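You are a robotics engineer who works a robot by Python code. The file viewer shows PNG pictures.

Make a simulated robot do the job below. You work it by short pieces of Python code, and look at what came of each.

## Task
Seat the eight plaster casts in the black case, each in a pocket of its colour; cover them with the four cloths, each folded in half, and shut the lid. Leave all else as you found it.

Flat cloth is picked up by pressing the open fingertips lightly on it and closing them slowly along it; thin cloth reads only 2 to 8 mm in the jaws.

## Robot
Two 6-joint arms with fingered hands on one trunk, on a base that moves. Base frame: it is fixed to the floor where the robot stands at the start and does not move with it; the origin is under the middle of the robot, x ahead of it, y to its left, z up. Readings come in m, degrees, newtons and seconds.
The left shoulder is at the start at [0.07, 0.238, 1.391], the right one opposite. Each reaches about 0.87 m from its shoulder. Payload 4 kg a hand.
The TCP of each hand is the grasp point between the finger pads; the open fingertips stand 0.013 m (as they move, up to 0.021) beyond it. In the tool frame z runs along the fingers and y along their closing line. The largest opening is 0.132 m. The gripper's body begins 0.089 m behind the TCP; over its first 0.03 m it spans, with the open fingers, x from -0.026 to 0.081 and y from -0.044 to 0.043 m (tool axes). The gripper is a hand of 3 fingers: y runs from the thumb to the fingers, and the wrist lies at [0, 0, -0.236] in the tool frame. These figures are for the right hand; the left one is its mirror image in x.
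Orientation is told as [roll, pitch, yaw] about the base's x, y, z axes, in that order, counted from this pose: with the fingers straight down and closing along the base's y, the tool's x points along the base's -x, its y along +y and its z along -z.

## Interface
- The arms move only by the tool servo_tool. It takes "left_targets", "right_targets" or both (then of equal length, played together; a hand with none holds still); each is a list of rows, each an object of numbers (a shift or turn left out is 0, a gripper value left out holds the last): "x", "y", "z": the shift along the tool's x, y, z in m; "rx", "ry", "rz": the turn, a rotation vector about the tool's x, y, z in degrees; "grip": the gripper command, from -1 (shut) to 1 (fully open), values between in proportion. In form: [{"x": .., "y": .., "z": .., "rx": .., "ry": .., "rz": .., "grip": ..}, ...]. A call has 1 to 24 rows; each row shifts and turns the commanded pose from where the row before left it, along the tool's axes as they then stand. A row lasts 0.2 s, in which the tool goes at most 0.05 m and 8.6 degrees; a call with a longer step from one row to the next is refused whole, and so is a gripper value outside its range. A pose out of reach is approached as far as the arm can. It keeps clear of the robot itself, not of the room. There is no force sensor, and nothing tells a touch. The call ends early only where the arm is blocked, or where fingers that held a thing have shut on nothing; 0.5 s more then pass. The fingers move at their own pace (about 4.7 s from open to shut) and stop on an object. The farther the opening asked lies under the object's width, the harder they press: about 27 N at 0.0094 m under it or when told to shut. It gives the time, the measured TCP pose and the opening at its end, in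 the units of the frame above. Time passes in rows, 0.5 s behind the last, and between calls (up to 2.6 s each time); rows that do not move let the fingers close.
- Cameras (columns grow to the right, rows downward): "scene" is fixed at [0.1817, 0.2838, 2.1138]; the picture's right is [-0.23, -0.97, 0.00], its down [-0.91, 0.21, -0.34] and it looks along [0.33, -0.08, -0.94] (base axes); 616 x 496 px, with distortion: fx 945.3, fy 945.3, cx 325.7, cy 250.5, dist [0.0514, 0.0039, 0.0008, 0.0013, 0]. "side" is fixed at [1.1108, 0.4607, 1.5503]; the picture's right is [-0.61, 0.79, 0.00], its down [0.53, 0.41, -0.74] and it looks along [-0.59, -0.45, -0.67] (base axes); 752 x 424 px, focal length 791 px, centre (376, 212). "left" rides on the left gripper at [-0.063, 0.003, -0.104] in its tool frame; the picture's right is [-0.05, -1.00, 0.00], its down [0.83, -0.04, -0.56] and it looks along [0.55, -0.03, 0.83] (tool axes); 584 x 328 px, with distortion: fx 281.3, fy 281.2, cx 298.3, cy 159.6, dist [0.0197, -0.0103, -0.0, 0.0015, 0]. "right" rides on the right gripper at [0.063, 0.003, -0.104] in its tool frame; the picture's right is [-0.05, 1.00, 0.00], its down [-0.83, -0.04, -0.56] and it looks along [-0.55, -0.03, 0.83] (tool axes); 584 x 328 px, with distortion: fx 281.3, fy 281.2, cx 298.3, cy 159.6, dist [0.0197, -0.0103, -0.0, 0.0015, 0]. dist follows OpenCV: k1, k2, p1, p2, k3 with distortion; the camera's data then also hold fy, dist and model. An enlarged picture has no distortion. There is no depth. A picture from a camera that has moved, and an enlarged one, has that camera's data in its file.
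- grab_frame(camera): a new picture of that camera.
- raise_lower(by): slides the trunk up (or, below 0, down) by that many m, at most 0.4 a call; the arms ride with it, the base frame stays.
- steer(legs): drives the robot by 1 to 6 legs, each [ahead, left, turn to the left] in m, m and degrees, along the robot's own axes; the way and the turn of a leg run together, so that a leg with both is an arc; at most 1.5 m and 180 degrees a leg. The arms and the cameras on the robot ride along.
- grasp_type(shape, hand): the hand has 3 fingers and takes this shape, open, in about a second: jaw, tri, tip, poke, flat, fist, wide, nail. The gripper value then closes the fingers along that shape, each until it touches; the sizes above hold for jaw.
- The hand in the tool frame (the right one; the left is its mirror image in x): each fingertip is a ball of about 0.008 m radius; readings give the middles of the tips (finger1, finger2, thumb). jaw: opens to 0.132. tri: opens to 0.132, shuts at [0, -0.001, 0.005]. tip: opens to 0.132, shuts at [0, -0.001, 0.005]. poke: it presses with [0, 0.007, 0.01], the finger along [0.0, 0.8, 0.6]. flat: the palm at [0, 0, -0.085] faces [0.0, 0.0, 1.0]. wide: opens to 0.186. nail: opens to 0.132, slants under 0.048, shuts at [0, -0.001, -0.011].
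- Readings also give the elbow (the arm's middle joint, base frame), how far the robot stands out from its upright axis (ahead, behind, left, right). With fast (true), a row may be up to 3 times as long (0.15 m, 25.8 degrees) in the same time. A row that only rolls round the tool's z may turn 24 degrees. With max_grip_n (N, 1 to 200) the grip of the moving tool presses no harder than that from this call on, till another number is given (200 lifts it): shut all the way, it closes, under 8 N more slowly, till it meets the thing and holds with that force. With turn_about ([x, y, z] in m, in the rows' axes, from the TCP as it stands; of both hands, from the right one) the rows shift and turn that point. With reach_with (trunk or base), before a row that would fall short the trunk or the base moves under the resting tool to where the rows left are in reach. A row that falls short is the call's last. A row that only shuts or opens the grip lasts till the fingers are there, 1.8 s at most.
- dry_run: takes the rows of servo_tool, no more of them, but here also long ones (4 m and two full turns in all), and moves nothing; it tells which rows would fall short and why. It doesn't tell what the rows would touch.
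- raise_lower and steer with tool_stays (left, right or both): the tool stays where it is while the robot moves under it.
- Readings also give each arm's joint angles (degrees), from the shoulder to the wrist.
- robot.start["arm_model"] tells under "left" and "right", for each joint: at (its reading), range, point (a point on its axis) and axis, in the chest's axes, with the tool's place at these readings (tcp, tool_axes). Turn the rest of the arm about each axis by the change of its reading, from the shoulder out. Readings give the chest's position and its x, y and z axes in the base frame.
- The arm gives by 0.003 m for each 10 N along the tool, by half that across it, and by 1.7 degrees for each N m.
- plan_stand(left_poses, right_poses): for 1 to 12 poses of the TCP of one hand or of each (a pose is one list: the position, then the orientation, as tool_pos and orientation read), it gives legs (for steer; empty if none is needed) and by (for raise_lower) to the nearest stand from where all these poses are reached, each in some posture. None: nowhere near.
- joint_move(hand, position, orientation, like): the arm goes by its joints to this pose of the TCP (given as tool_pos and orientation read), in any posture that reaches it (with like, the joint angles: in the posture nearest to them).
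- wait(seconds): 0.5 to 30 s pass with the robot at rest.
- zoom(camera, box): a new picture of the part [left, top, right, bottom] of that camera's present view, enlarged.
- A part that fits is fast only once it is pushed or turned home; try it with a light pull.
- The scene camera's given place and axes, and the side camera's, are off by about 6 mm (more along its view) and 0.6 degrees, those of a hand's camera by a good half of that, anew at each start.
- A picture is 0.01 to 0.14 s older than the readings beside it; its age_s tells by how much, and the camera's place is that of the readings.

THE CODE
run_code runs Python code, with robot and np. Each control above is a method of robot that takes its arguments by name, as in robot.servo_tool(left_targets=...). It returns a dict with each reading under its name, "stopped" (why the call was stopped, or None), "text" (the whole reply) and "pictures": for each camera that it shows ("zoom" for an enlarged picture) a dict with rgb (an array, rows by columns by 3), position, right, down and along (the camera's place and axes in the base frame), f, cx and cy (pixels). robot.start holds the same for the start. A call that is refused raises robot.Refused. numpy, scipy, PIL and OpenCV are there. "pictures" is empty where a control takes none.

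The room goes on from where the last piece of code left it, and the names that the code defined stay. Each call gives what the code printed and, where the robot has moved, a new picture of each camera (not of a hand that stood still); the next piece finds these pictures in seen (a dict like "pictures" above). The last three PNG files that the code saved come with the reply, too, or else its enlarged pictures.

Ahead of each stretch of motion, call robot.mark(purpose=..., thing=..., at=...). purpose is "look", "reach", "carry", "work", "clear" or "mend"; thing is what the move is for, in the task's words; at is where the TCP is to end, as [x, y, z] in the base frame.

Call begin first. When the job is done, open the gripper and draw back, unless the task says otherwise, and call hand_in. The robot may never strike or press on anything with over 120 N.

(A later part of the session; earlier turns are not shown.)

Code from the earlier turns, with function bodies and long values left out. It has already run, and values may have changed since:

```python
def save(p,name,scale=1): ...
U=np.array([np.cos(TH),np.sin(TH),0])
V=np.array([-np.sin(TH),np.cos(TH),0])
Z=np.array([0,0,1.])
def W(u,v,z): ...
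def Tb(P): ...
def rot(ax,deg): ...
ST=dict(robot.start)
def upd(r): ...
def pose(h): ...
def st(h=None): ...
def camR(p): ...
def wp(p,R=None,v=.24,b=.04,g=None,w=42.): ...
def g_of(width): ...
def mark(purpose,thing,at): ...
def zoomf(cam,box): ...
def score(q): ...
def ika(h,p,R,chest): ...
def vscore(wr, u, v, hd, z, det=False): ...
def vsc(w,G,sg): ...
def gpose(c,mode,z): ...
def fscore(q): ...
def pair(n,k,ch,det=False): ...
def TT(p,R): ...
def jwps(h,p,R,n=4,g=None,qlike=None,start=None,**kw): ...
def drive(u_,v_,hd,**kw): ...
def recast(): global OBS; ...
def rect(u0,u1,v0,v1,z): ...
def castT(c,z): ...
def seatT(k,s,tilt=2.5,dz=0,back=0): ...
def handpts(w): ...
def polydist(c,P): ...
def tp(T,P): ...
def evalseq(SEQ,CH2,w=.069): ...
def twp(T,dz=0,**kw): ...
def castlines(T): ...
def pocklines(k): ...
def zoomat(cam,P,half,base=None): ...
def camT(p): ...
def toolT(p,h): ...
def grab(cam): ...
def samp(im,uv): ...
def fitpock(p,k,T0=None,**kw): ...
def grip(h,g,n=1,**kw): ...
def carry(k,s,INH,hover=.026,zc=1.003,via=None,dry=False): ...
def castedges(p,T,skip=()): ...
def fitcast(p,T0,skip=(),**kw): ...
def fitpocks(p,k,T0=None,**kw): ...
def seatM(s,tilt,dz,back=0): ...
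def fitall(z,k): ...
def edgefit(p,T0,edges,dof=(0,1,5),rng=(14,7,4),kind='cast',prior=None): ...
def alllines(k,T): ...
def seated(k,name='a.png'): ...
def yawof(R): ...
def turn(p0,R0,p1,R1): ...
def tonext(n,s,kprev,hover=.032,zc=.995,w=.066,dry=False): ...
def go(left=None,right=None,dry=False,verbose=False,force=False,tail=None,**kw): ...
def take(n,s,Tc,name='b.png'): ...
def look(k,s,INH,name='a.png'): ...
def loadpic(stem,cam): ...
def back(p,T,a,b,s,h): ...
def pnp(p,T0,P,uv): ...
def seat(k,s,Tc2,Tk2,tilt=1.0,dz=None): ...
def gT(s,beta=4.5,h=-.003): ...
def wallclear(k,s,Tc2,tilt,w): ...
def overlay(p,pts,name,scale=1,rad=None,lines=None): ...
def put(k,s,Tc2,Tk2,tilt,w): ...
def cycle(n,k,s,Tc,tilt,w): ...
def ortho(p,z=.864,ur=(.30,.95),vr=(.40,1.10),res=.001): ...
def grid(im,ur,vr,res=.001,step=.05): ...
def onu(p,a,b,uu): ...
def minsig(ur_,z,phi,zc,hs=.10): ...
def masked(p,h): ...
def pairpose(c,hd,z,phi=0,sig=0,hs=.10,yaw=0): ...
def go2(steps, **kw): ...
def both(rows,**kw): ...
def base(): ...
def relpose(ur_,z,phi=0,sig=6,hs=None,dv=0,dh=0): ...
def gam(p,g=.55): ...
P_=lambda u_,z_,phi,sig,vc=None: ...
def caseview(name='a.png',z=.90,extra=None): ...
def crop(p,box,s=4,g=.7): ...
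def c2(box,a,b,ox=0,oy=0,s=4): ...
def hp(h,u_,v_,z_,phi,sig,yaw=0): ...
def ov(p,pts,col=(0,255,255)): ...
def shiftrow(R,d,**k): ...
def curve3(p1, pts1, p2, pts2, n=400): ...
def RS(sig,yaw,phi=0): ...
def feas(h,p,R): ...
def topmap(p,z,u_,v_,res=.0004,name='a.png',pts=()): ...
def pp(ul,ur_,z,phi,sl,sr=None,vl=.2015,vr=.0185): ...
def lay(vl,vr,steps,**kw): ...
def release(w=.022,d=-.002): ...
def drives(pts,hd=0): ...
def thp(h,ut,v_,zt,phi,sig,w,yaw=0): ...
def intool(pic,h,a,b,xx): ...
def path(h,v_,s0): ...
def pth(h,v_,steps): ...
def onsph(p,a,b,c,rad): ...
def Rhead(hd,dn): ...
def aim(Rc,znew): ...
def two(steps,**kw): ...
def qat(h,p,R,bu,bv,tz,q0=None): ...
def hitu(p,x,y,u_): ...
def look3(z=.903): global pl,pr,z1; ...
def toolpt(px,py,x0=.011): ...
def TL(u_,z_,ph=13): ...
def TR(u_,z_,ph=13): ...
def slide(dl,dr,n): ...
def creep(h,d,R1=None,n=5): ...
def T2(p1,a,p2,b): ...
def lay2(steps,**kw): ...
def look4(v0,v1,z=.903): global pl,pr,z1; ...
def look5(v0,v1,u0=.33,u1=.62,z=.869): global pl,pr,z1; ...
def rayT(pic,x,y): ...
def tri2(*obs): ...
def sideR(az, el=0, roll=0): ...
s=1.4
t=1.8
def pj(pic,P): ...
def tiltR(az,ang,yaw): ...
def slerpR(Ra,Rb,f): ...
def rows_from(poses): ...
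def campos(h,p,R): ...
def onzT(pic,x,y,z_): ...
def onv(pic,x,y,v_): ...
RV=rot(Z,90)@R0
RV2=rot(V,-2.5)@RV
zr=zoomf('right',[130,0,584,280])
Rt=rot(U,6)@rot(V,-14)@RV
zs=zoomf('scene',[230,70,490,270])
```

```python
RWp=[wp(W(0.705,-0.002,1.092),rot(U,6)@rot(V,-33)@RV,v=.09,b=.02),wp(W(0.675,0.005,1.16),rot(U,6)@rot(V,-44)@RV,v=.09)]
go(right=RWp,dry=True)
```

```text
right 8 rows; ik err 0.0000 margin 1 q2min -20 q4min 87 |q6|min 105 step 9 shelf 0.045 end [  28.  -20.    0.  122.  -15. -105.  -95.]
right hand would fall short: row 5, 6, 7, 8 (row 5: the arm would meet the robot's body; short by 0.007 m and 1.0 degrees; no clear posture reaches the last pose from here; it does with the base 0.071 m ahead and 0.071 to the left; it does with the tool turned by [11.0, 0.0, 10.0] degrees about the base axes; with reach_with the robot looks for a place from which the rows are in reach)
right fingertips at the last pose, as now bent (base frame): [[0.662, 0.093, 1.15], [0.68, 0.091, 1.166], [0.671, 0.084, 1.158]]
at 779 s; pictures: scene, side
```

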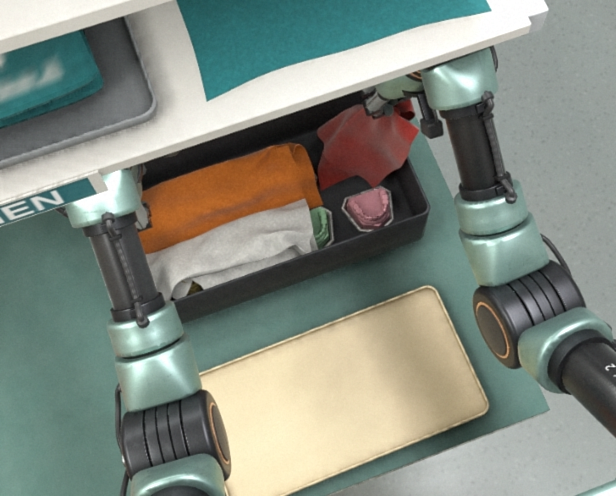

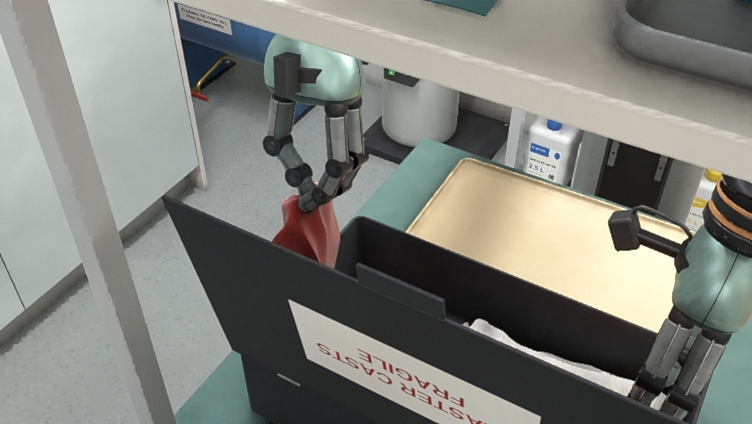

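```python
Rt=rot(U,18)@rot(V,-35)@RV
go(right=[wp(W(0.725,0.0,1.09),rot(U,13)@rot(V,-26)@RV,v=.09,b=.02),wp(W(0.725,0.005,1.115),Rt,v=.09)])
mark('mend','red cloth',W(0.52,0.02,1.115))
drive(-0.125,0.18,0); st()
zs=zoomf('scene',[300,170,520,380]); save(zs,'z1.png',1.6)
zd=zoomf('side',[330,80,560,290]); save(zd,'z2.png',1.4)
```

```text
right 5 rows; ik err 0.0000 margin 1 q2min -6 q4min 86 |q6|min 102 step 7 shelf 0.045 end [  34.   -4.    0.  105.   11. -102.  -77.]
right at [0.7238 0.005  1.1158] err mm [-1.2  0.   0.8] w 0.0 t 780.6
leg [-0.2089, 0.0184, -0.2] now [-0.1279  0.1877] -0.6 t 782.9
left T [0.5331 0.3334 1.0405] ori [12.2, -5.0, -84.5] w 0.0303 q [46.8, -8.3, 0.0, 73.9, -1.7, -108.2, 4.0]
right T [0.509  0.0176 1.1163] ori [21.4, -32.8, -5.2] w 0.0 q [33.8, -3.4, 0.0, 105.6, 11.5, -103.1, -77.2]
t 782.9 base [-0.1504, 0.1702, 6.6] chest [-0.147, 0.1683, 1.3319]
at 784 s; pictures: scene, right, left, side, z1.png, z2.png
```

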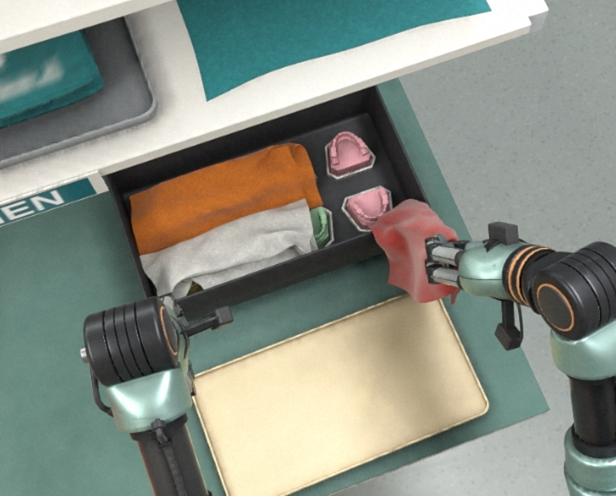

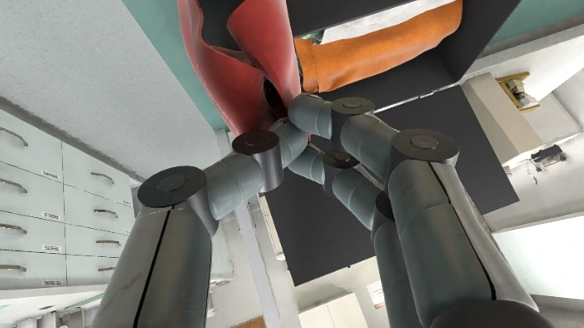

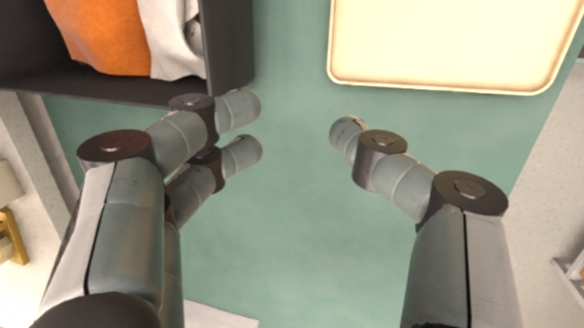

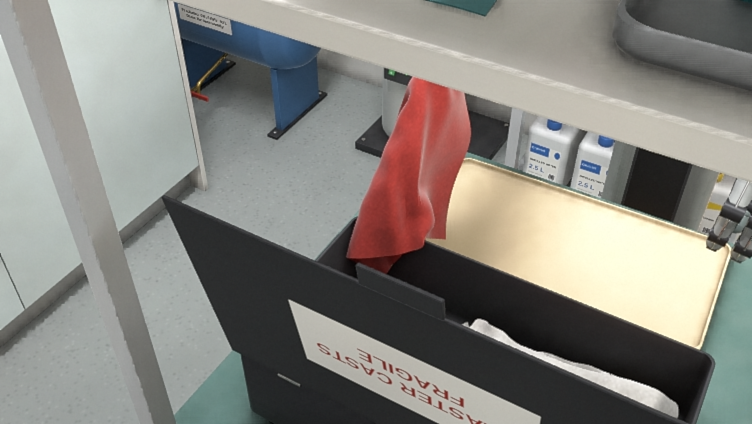

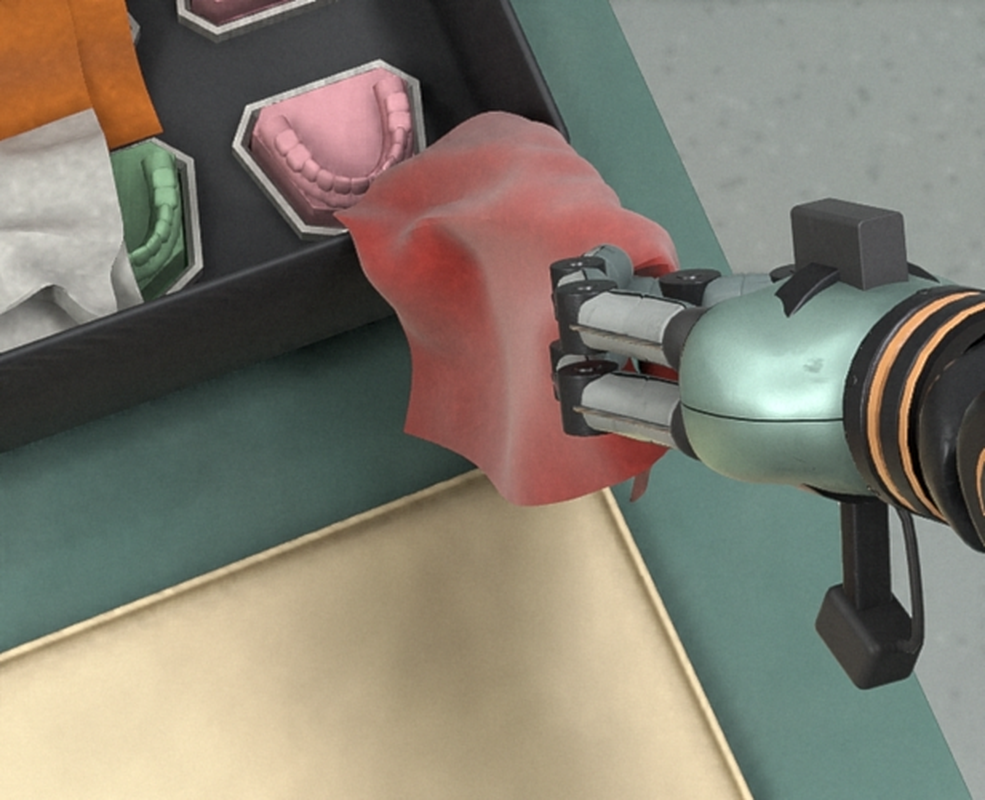

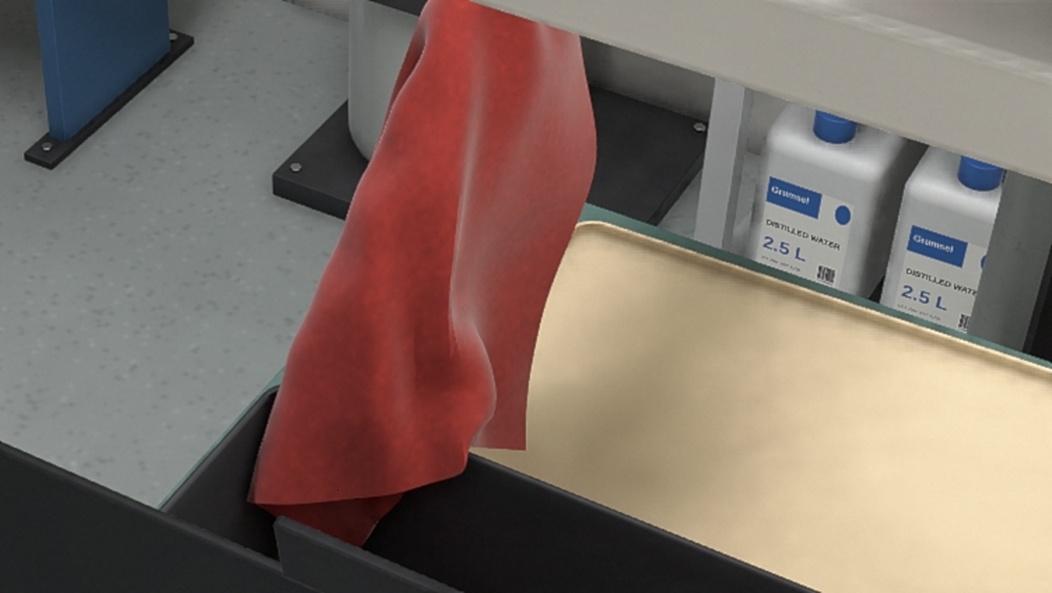

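```python
zs=zoomf('scene',[350,210,470,330]); save(zs,'z1.png',1.5)
zd=zoomf('side',[380,130,520,260]); save(zd,'z2.png',1.4)
zc=zoomf('scene',[305,115,405,240]); save(zc,'z3.png',1.5)
```

```text
at 785 s; pictures: z1.png, z2.png, z3.png
```

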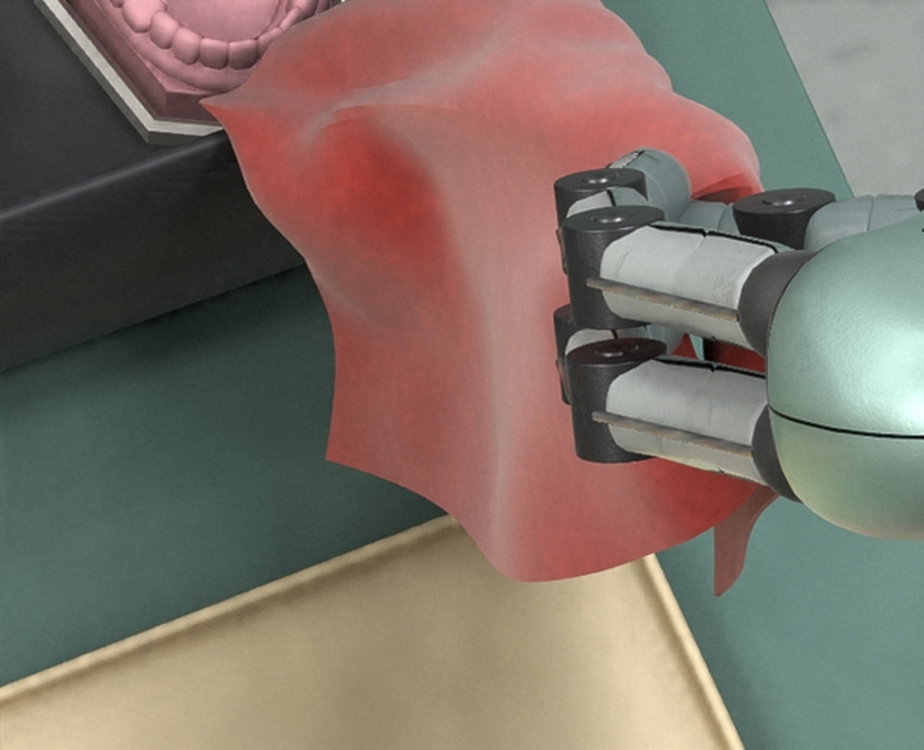

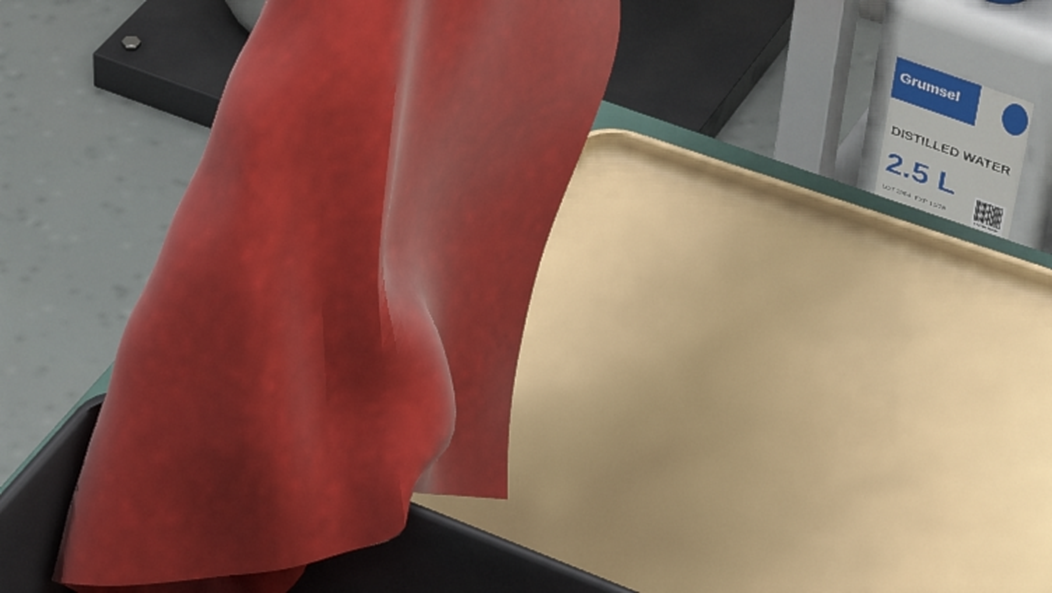

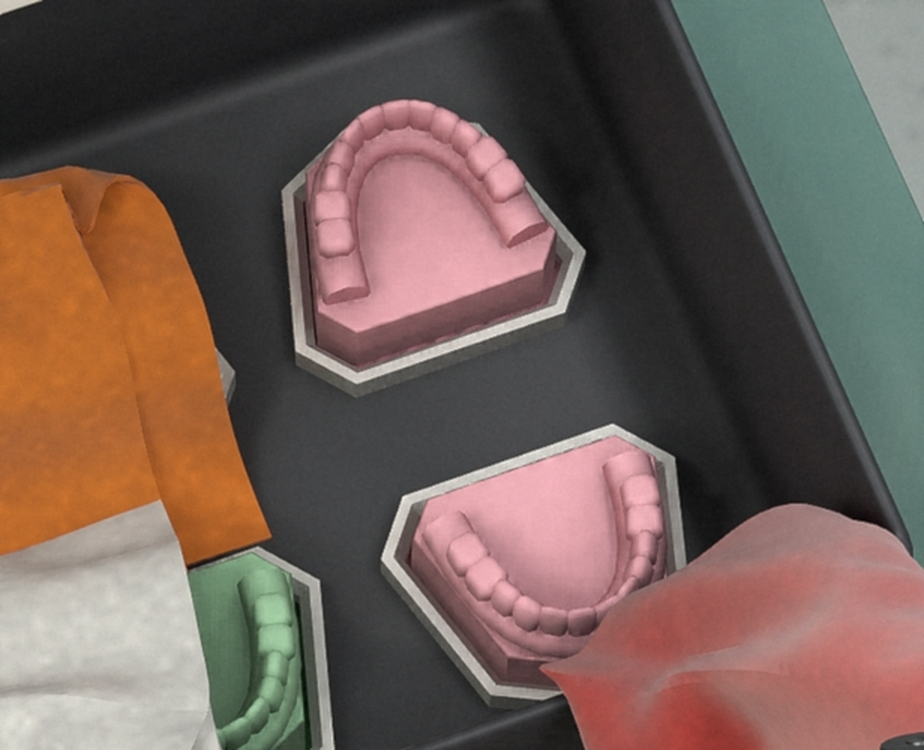

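```python
q=1.5
print('A',tri2((zs,326/q,460/q),(zd,507/s,498/s)))
def match(picA,pa,picB,poly):
    best=None
    poly=np.array(poly,float)
    for a_,b_ in zip(poly[:-1],poly[1:]):
        for f in np.linspace(0,1,30):
            pb=a_*(1-f)+b_*f; P,e=tri2((picA,*pa),(picB,*pb))
            if best is None or e[0]<best[1][0]: best=(P,e,np.round(pb*s))
    return best
hem=np.array([(507,498),(512,400),(525,315),(550,225),(590,130),(615,55),(620,0)])/s
for a in [(370,473),(415,495),(460,525),(505,577)]: print(a,match(zs,(a[0]/q,a[1]/q),zd,hem))
edge=np.array([(507,498),(415,492),(455,420)])/s
for a in [(333,400),(333,330),(305,260),(250,190)]: print(a,match(zs,(a[0]/q,a[1]/q),zd,edge))
```

```text
A (array([0.5557, 0.0547, 0.9132]), [0.0, 0.0])
(370, 473) (array([0.5455, 0.0497, 0.9282]), [0.0, 0.0], array([511., 424.]))
(415, 495) (array([0.5336, 0.0455, 0.943 ]), [0.0, 0.0], array([520., 347.]))
(460, 525) (array([0.5184, 0.0434, 0.9651]), [0.0, 0.0], array([545., 244.]))
(505, 577) (array([0.495 , 0.0467, 1.0045]), [0.0, 0.0], array([609.,  73.]))
(333, 400) (array([0.5657, 0.0495, 0.9199]), [0.1, 0.1], array([472., 496.]))
(333, 330) (array([0.5775, 0.0452, 0.9287]), [0.2, 0.2], array([437., 493.]))
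(305, 260) (array([0.5873, 0.0486, 0.9506]), [0.0, 0.0], array([434., 457.]))
(250, 190) (array([0.6042, 0.0545, 0.9558]), [0.0, 0.0], array([425., 493.]))
at 785 s; pictures: none, as the robot has not moved
```

```python
mark('mend','red cloth',W(0.51,0.018,1.226))
r=robot.raise_lower(by=0.11); upd(r); print(r['stopped']); st()
RR4=tiltR(25,20,10)
print(qat('right',W(0.52,0.11,1.24),RR4,-0.128,0.188,1.44),qat('left',W(0.51,0.25,1.08),sideR(-72,15),-0.128,0.188,1.44),qat('left',W(0.55,0.14,1.06),sideR(-72,15),-0.128,0.188,1.44))
LW=[wp(W(0.52,0.32,1.11),rot(V,-15)@rot(U,-42)@hp('left',0.5,0.3,1.1,0,0)[1],v=.15),wp(W(0.51,0.25,1.08),sideR(-72,15),v=.12,g=g_of(0.03))]
RW=[wp(W(0.52,0.11,1.24),RR4,v=.08,w=35.)]
go(left=LW,right=RW,dry=True)
```

```text
None
left T [0.5336 0.3329 1.1492] ori [12.1, -5.0, -84.5] w 0.0303 q [46.6, -8.3, 0.0, 74.0, -1.8, -108.3, 4.0]
right T [0.5102 0.0177 1.2248] ori [21.4, -32.7, -5.2] w 0.0 q [33.8, -3.4, 0.0, 105.5, 11.5, -103.0, -77.2]
t 786.5 base [-0.1503, 0.1702, 6.6] chest [-0.1456, 0.1684, 1.4416]
(array([  51.,  -20.,    0.,   81.,   -9., -113.,   -2.]), np.float64(0.0)) (array([ 29.,   6.,   0.,  60.,  80., -75.,   3.]), np.float64(0.0)) (array([ 43.,  -6.,   0.,  33.,  76., -64.,  -9.]), np.float64(0.0))
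left 13 rows; ik err 0.0000 margin 8 q2min -7 q4min 60 |q6|min 75 step 10 shelf 0.116 end [ 29.   6.   0.  60.  80. -75.   3.]
right 13 rows; ik err 0.0000 margin 2 q2min -20 q4min 81 |q6|min 103 step 7 shelf 0.153 end [  51.  -20.    0.   81.   -9. -113.   -2.]
right hand would fall short: row 8, 9, 10, 11, 12 (row 8: the arm would meet the robot's body; short by 0.006 m and 5.0 degrees; the last pose is in reach with the trunk moved by -0.35 m; with reach_with the robot looks for a place from which the rows are in reach)
left fingertips at the last pose, as now bent (base frame): [[0.499, 0.316, 1.091], [0.496, 0.32, 1.068], [0.454, 0.299, 1.08]]
right fingertips at the last pose, as now bent (base frame): [[0.502, 0.188, 1.238], [0.507, 0.164, 1.236], [0.498, 0.174, 1.237]]
at 787 s; pictures: scene, right, left, side
```

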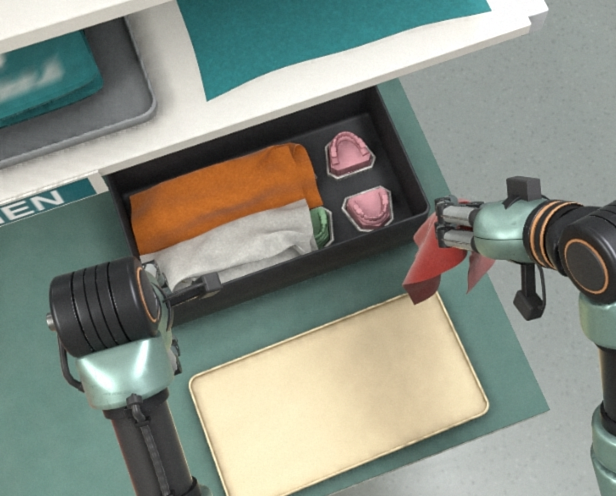

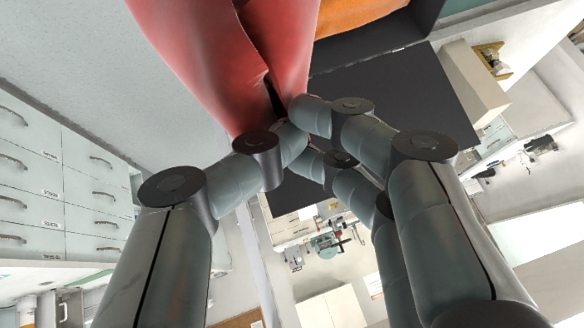

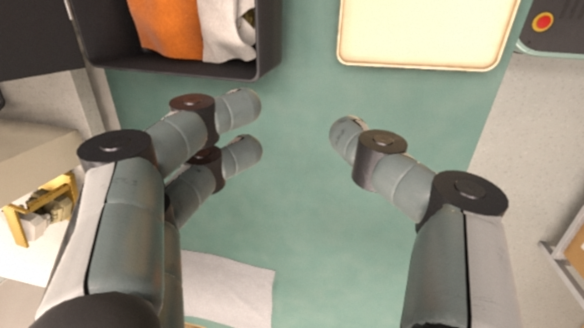

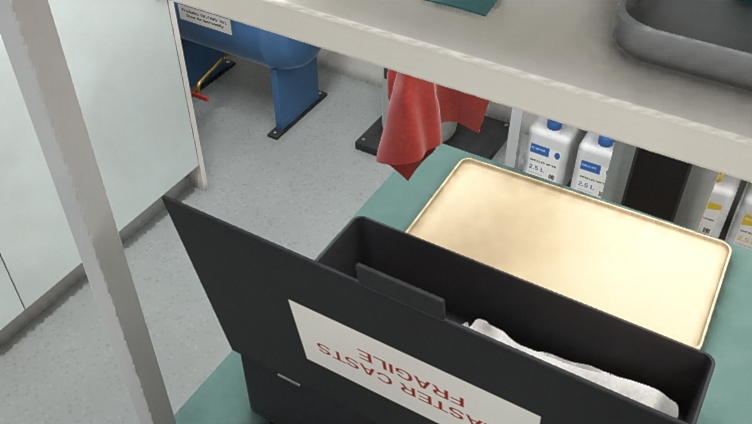

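```python
zs=zoomf('scene',[385,195,505,315]); save(zs,'z1.png',1.5)
zd=zoomf('side',[360,60,510,190]); save(zd,'z2.png',1.4)
```

```text
at 790 s; pictures: z1.png, z2.png
```

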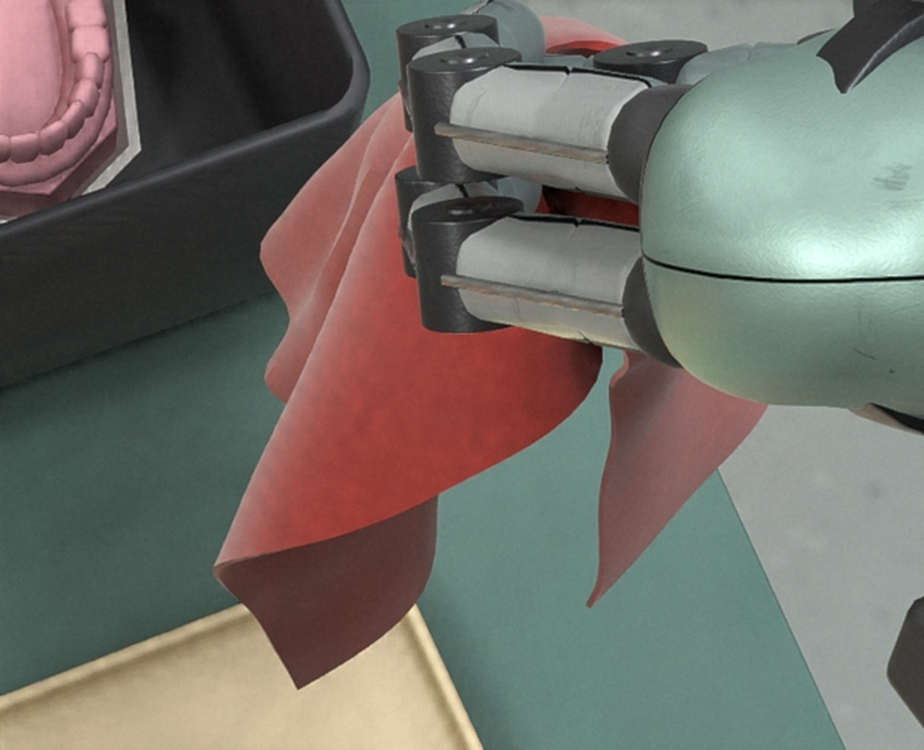

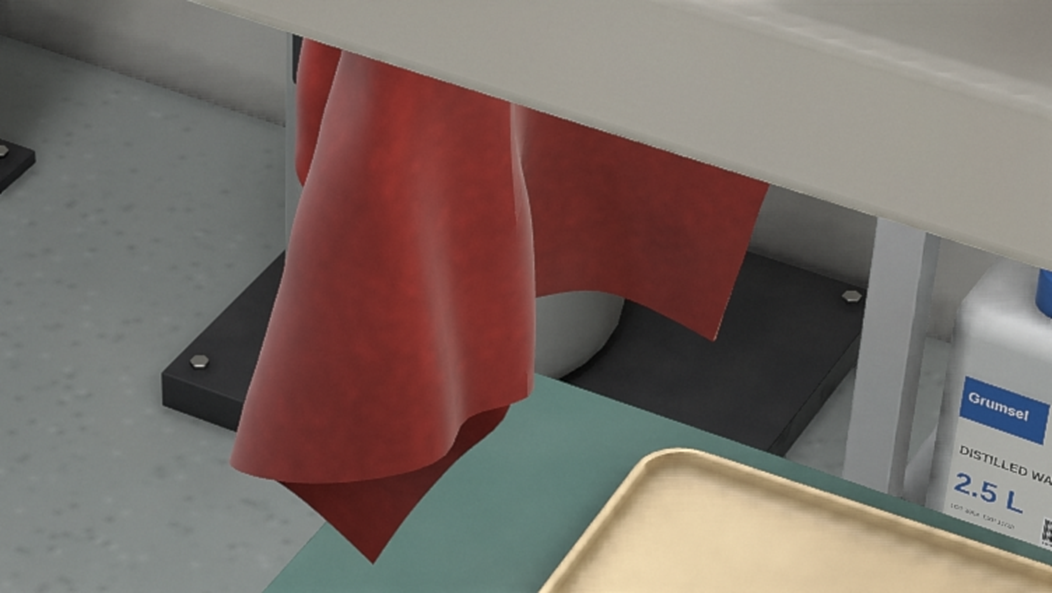

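```python
print('A',tri2((zs,298/q,689/q),(zd,715/s,341/s)))
hem=np.array([(715,341),(740,262),(768,185)])/s
for a in [(275,645),(250,605),(216,570)]: print(a,match(zs,(a[0]/q,a[1]/q),zd,hem))
edge=np.array([(715,341),(625,298),(590,290),(535,297)])/s
for a in [(350,660),(400,620),(430,570),(437,510)]: print(a,match(zs,(a[0]/q,a[1]/q),zd,edge))
print('fl',tri2((zs,265/q,378/q),(zd,530/s,396/s)),tri2((zs,260/q,255/q),(zd,455/s,445/s)))
```

```text
A (array([0.4872, 0.0503, 1.0175]), [1.7, 1.7])
(275, 645) (array([0.4852, 0.0592, 1.0634]), [1.0, 1.0], array([766., 190.]))
(250, 605) (array([0.4925, 0.0617, 1.0687]), [1.2, 1.2], array([766., 190.]))
(216, 570) (array([0.5003, 0.0649, 1.0719]), [0.5, 0.5], array([763., 198.]))
(350, 660) (array([0.4886, 0.0375, 1.0209]), [0.1, 0.1], array([659., 314.]))
(400, 620) (array([0.4916, 0.0263, 1.0245]), [0.0, 0.0], array([614., 296.]))
(430, 570) (array([0.4983, 0.0176, 1.0265]), [0.1, 0.1], array([571., 292.]))
(437, 510) (array([0.5081, 0.0124, 1.0295]), [0.3, 0.3], array([535., 297.]))
fl (array([0.5451, 0.0314, 1.0304]), [1.4, 1.4]) (array([0.5691, 0.0233, 1.0294]), [0.4, 0.4])
at 790 s; pictures: none, as the robot has not moved
```

```python
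pr_,Rr_=pose('right'); print(Tb(pr_))
for d in [(0,0.03,0.02),(0,0.047,0.02),(0.0,0.06,0.03),(-0.015,0.04,0.035)]:
    d=np.array(d); P=Tb(pr_)+d
    rows=[shiftrow(Rr_,(d[0]*U+d[1]*V+d[2]*Z)/4)]*4
    print(d,qat('right',W(*P),Rr_,-0.128,0.188,1.4416)[0],robot.dry_run(right_targets=rows)['text'][:60])
    for az,el in [(-82,5),(-82,12),(-75,5),(-75,12)]:
        print('    ',az,el,qat('left',W(*(np.array([0.493,0.039,1.04])+d)),sideR(az,el),-0.128,0.188,1.4416))
```

```text
[0.5102 0.0177 1.2248]
[0.   0.03 0.02] [  36.  -10.    0.  104.    5. -105.  -78.] every row is in reach
right fingertips at the last pose, as 
     -82 5 (array([ 55., -10.,   0.,  -1.,  91., -70., -35.]), np.float64(0.0021))
     -82 12 (array([ 41., -11.,   0.,  33.,  74., -69., -12.]), np.float64(0.0))
     -75 5 (array([ 34., -12.,   0.,  39.,  82., -65., -16.]), np.float64(0.0))
     -75 12 (array([ 31., -13.,   0.,  48.,  70., -64.,  -5.]), np.float64(0.0))
[0.    0.047 0.02 ] [  36.  -14.    0.  104.    1. -104.  -79.] every row is in reach
right fingertips at the last pose, as 
     -82 5 (array([ 47.,  -9.,   0.,  16.,  87., -72., -27.]), np.float64(0.0))
     -82 12 (array([ 39., -10.,   0.,  36.,  74., -71., -11.]), np.float64(0.0))
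     -75 5 (array([ 33., -10.,   0.,  41.,  83., -66., -15.]), np.float64(0.0))
     -75 12 (array([ 31., -11.,   0.,  50.,  71., -66.,  -5.]), np.float64(0.0))
[0.   0.06 0.03] [  38.  -16.    0.  103.   -2. -105.  -80.] right hand would fall short: row 4 (row 4: the arm would mee
     -82 5 (array([ 41.,  -8.,   0.,  29.,  84., -73., -19.]), np.float64(0.0))
     -82 12 (array([ 37.,  -9.,   0.,  41.,  74., -73.,  -8.]), np.float64(0.0))
     -75 5 (array([ 31.,  -9.,   0.,  46.,  82., -67., -11.]), np.float64(0.0))
     -75 12 (array([ 30., -10.,   0.,  54.,  71., -68.,  -2.]), np.float64(0.0))
[-0.015  0.04   0.035] [  36.  -13.    0.  108.    2. -108.  -79.] every row is in reach
right fingertips at the last pose, as 
     -82 5 (array([ 35., -10.,   0.,  40.,  81., -73., -14.]), np.float64(0.0))
     -82 12 (array([ 33., -11.,   0.,  48.,  70., -73.,  -4.]), np.float64(0.0))
     -75 5 (array([ 27., -12.,   0.,  52.,  78., -67.,  -8.]), np.float64(0.0))
     -75 12 (array([ 26., -13.,   0.,  59.,  67., -67.,   1.]), np.float64(0.0))
at 791 s; pictures: scene, side
```

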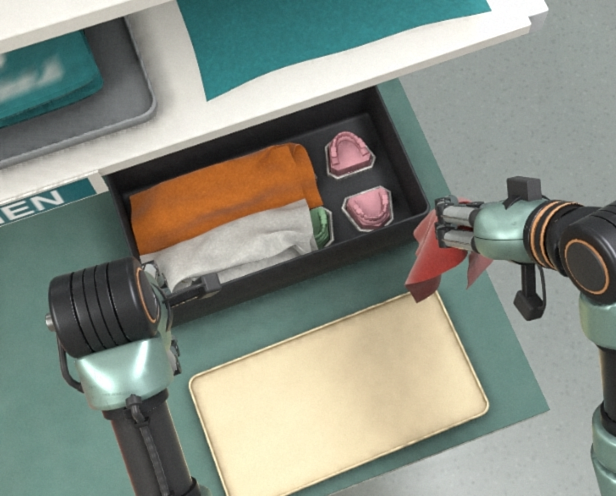

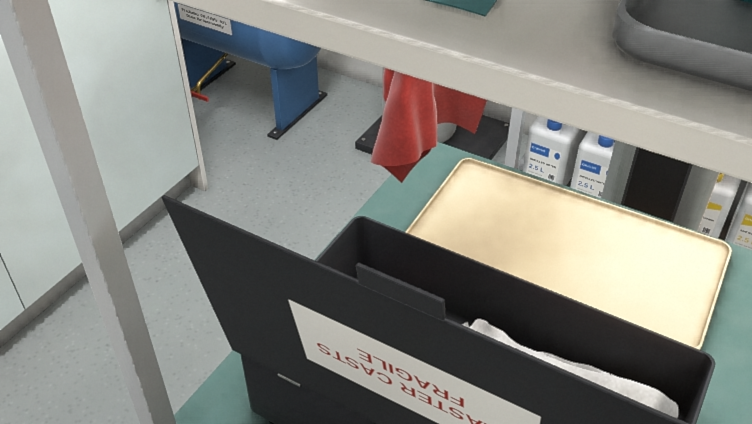

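```python
RLg=sideR(-81,5)
mark('mend','red cloth',W(0.477,0.16,1.082))
LW=[wp(W(0.505,0.28,1.12),rot(V,-10)@rot(U,-48)@hp('left',0.5,0.3,1.1,0,0)[1],v=.15),wp(W(0.477,0.16,1.082),RLg,v=.12,g=g_of(0.03))]
go(left=LW,right=[wp(W(0.505,0.0625,1.26),Rr_,v=.04)])
r=robot.wait(seconds=1.5); upd(r)
zs=zoomf('scene',[290,200,470,360]); save(zs,'z1.png',1.5)
zl=zoomf('left',[170,0,450,200]); save(zl,'z3.png',1.8)
zd=zoomf('side',[380,60,600,220]); save(zd,'z2.png',1.4)
```

```text
left 12 rows; ik err 0.0000 margin 8 q2min -7 q4min 50 |q6|min 78 step 11 shelf 0.116 end [ 31.  -3.   0.  50.  85. -78.  -8.]
right 12 rows; ik err 0.0000 margin 8 q2min -14 q4min 105 |q6|min 103 step 1 shelf 0.225 end [  38.  -14.    0.  105.    1. -107.  -79.]
left at [0.4773 0.1608 1.0828] err mm [0.3 0.8 0.8] w 0.0303 t 794.1
right at [0.5049 0.0628 1.2611] err mm [-0.1  0.3  1.1] w 0.0 t 794.1
at 796 s; pictures: scene, right, left, side, z1.png, z3.png, z2.png
```

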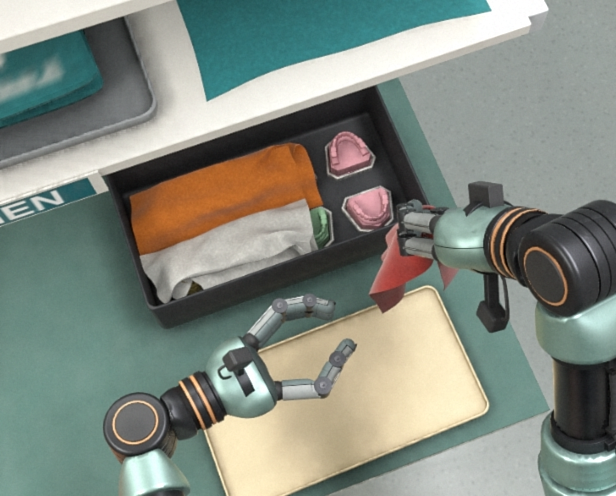

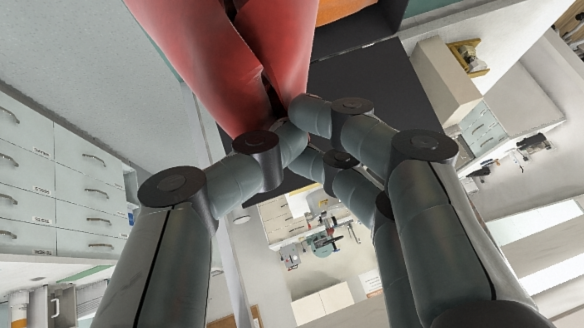

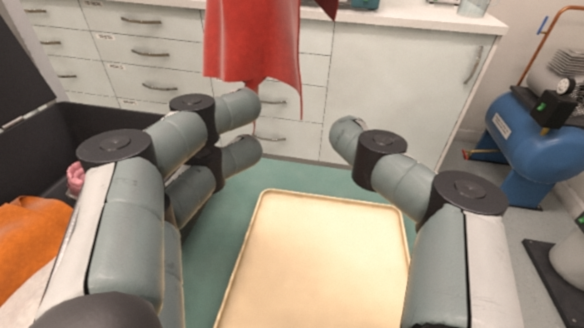

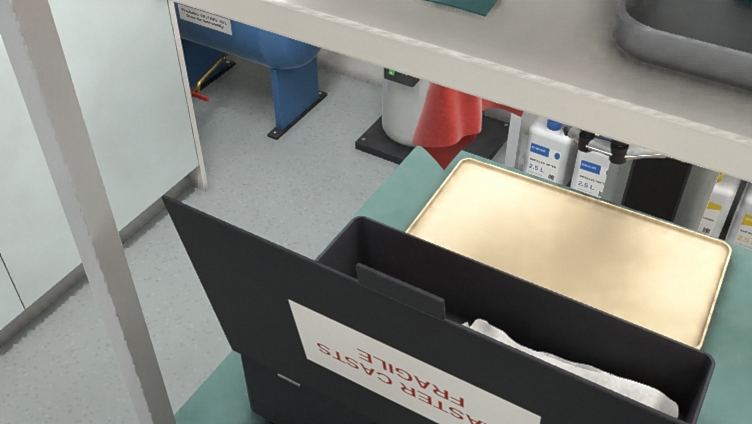

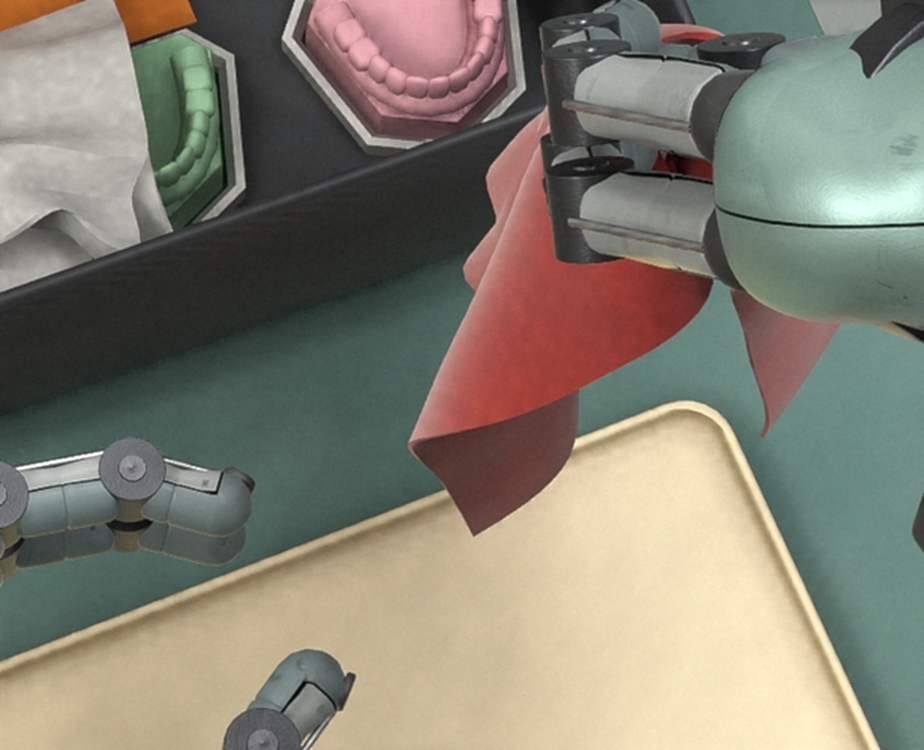

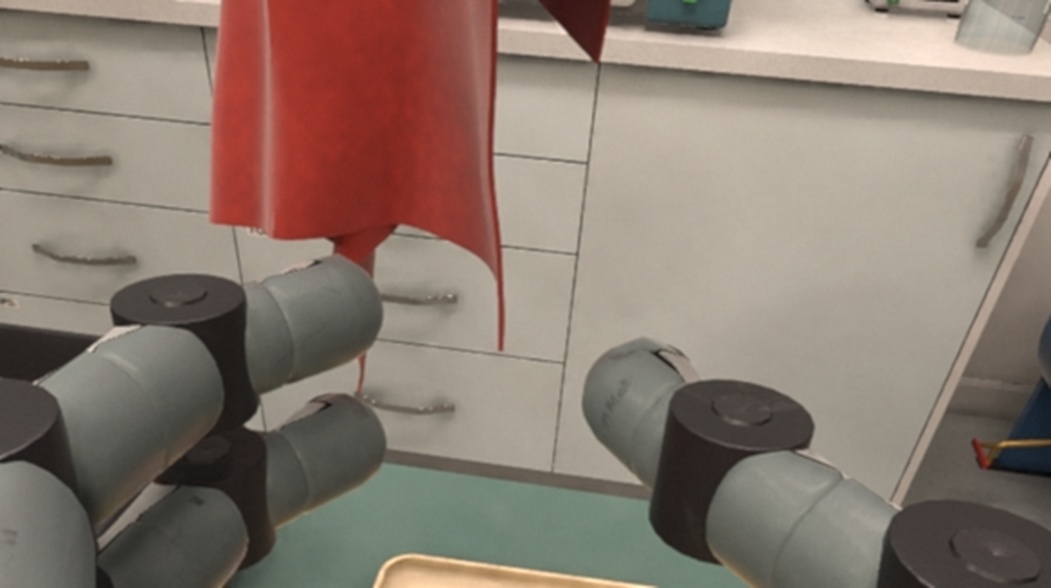

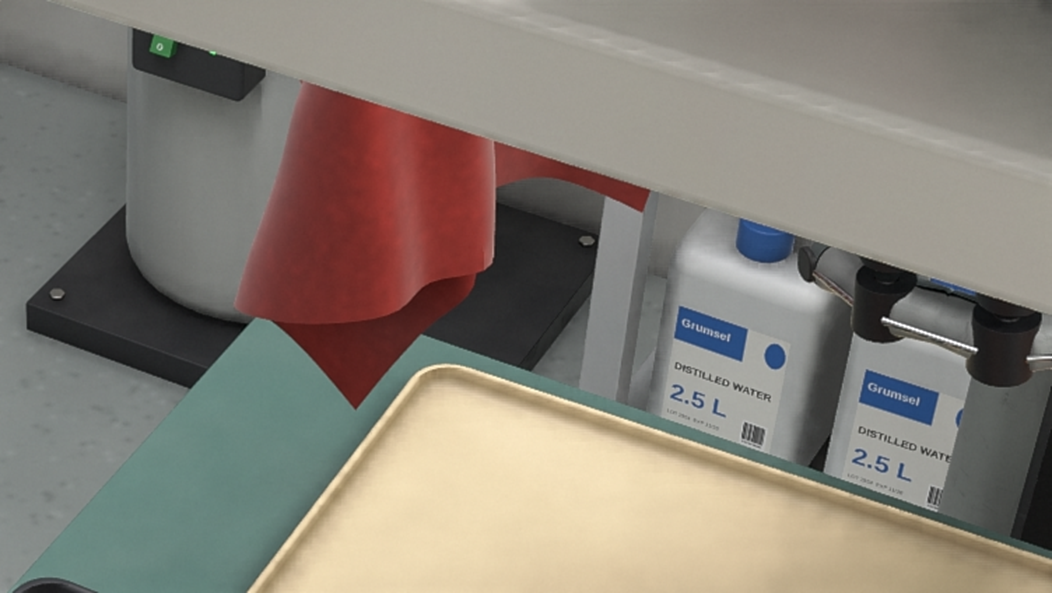

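```python
print('A',tri2((zs,474/q,536/q),(zl,501/t,350/t)), tri2((zs,474/q,536/q),(zd,642/s,211/s)))
def match2(picA,pa,picB,poly):
    best=None; poly=np.array(poly,float)
    for a_,b_ in zip(poly[:-1],poly[1:]):
        for f in np.linspace(0,1,40):
            pb=a_*(1-f)+b_*f; P,e=tri2((picA,*pa),(picB,*pb))
            if best is None or e[0]<best[1][0]: best=(P,e,np.round(pb))
    return best
hem=np.array([(501,350),(502,300),(497,230),(493,150),(496,0)])/t
for a in [(458,510),(440,482),(410,443)]: print(a,match2(zs,(a[0]/q,a[1]/q),zl,hem))
edge=np.array([(642,211),(560,180),(535,177),(497,187)])/s
for a in [(510,515),(550,485),(575,445),(580,400)]: print(a,match2(zs,(a[0]/q,a[1]/q),zd,edge))
```

```text
A (array([0.4831, 0.0995, 1.0572]), [0.7, 0.7]) (array([0.4828, 0.0992, 1.0557]), [0.1, 0.1])
(458, 510) (array([0.4844, 0.1039, 1.0784]), [0.0, 0.0], array([278., 152.]))
(440, 482) (array([0.4861, 0.109 , 1.1026]), [0.0, 0.0], array([274.,  90.]))
(410, 443) (array([0.4878, 0.116 , 1.1302]), [2.0, 2.0], array([276.,   2.]))
(510, 515) (array([0.4842, 0.0892, 1.0574]), [0.1, 0.1], array([435., 142.]))
(550, 485) (array([0.4871, 0.0776, 1.0604]), [0.0, 0.0], array([406., 131.]))
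(575, 445) (array([0.4937, 0.0685, 1.0631]), [0.0, 0.0], array([379., 127.]))
(580, 400) (array([0.5037, 0.0631, 1.0644]), [0.0, 0.0], array([357., 133.]))
at 796 s; pictures: none, as the robot has not moved
```

```python
pg=W(0.4865,0.089,1.082)
mark('mend','red cloth',pg)
go(left=[wp(pg,RLg,v=.06)])
zl=zoomf('left',[170,0,450,240]); save(zl,'z3.png',1.8)
r=robot.servo_tool(left_targets=[dict(grip=-1.)]*2); upd(r); print(r['stopped'],ST['left_gripper_width'])
zs=zoomf('scene',[290,200,470,360]); save(zs,'z1.png',1.5)
zl=zoomf('left',[170,0,450,240]); save(zl,'z2.png',1.8)
```

```text
left 7 rows; ik err 0.0000 margin 14 q2min -9 q4min 41 |q6|min 72 step 2 shelf 0.294 end [ 36.  -9.   0.  41.  81. -72. -12.]
left at [0.486  0.0889 1.0822] err mm [-0.5 -0.1  0.2] w 0.0303 t 798.7
None 0.0
at 802 s; pictures: scene, left, side, z3.png, z1.png, z2.png
```

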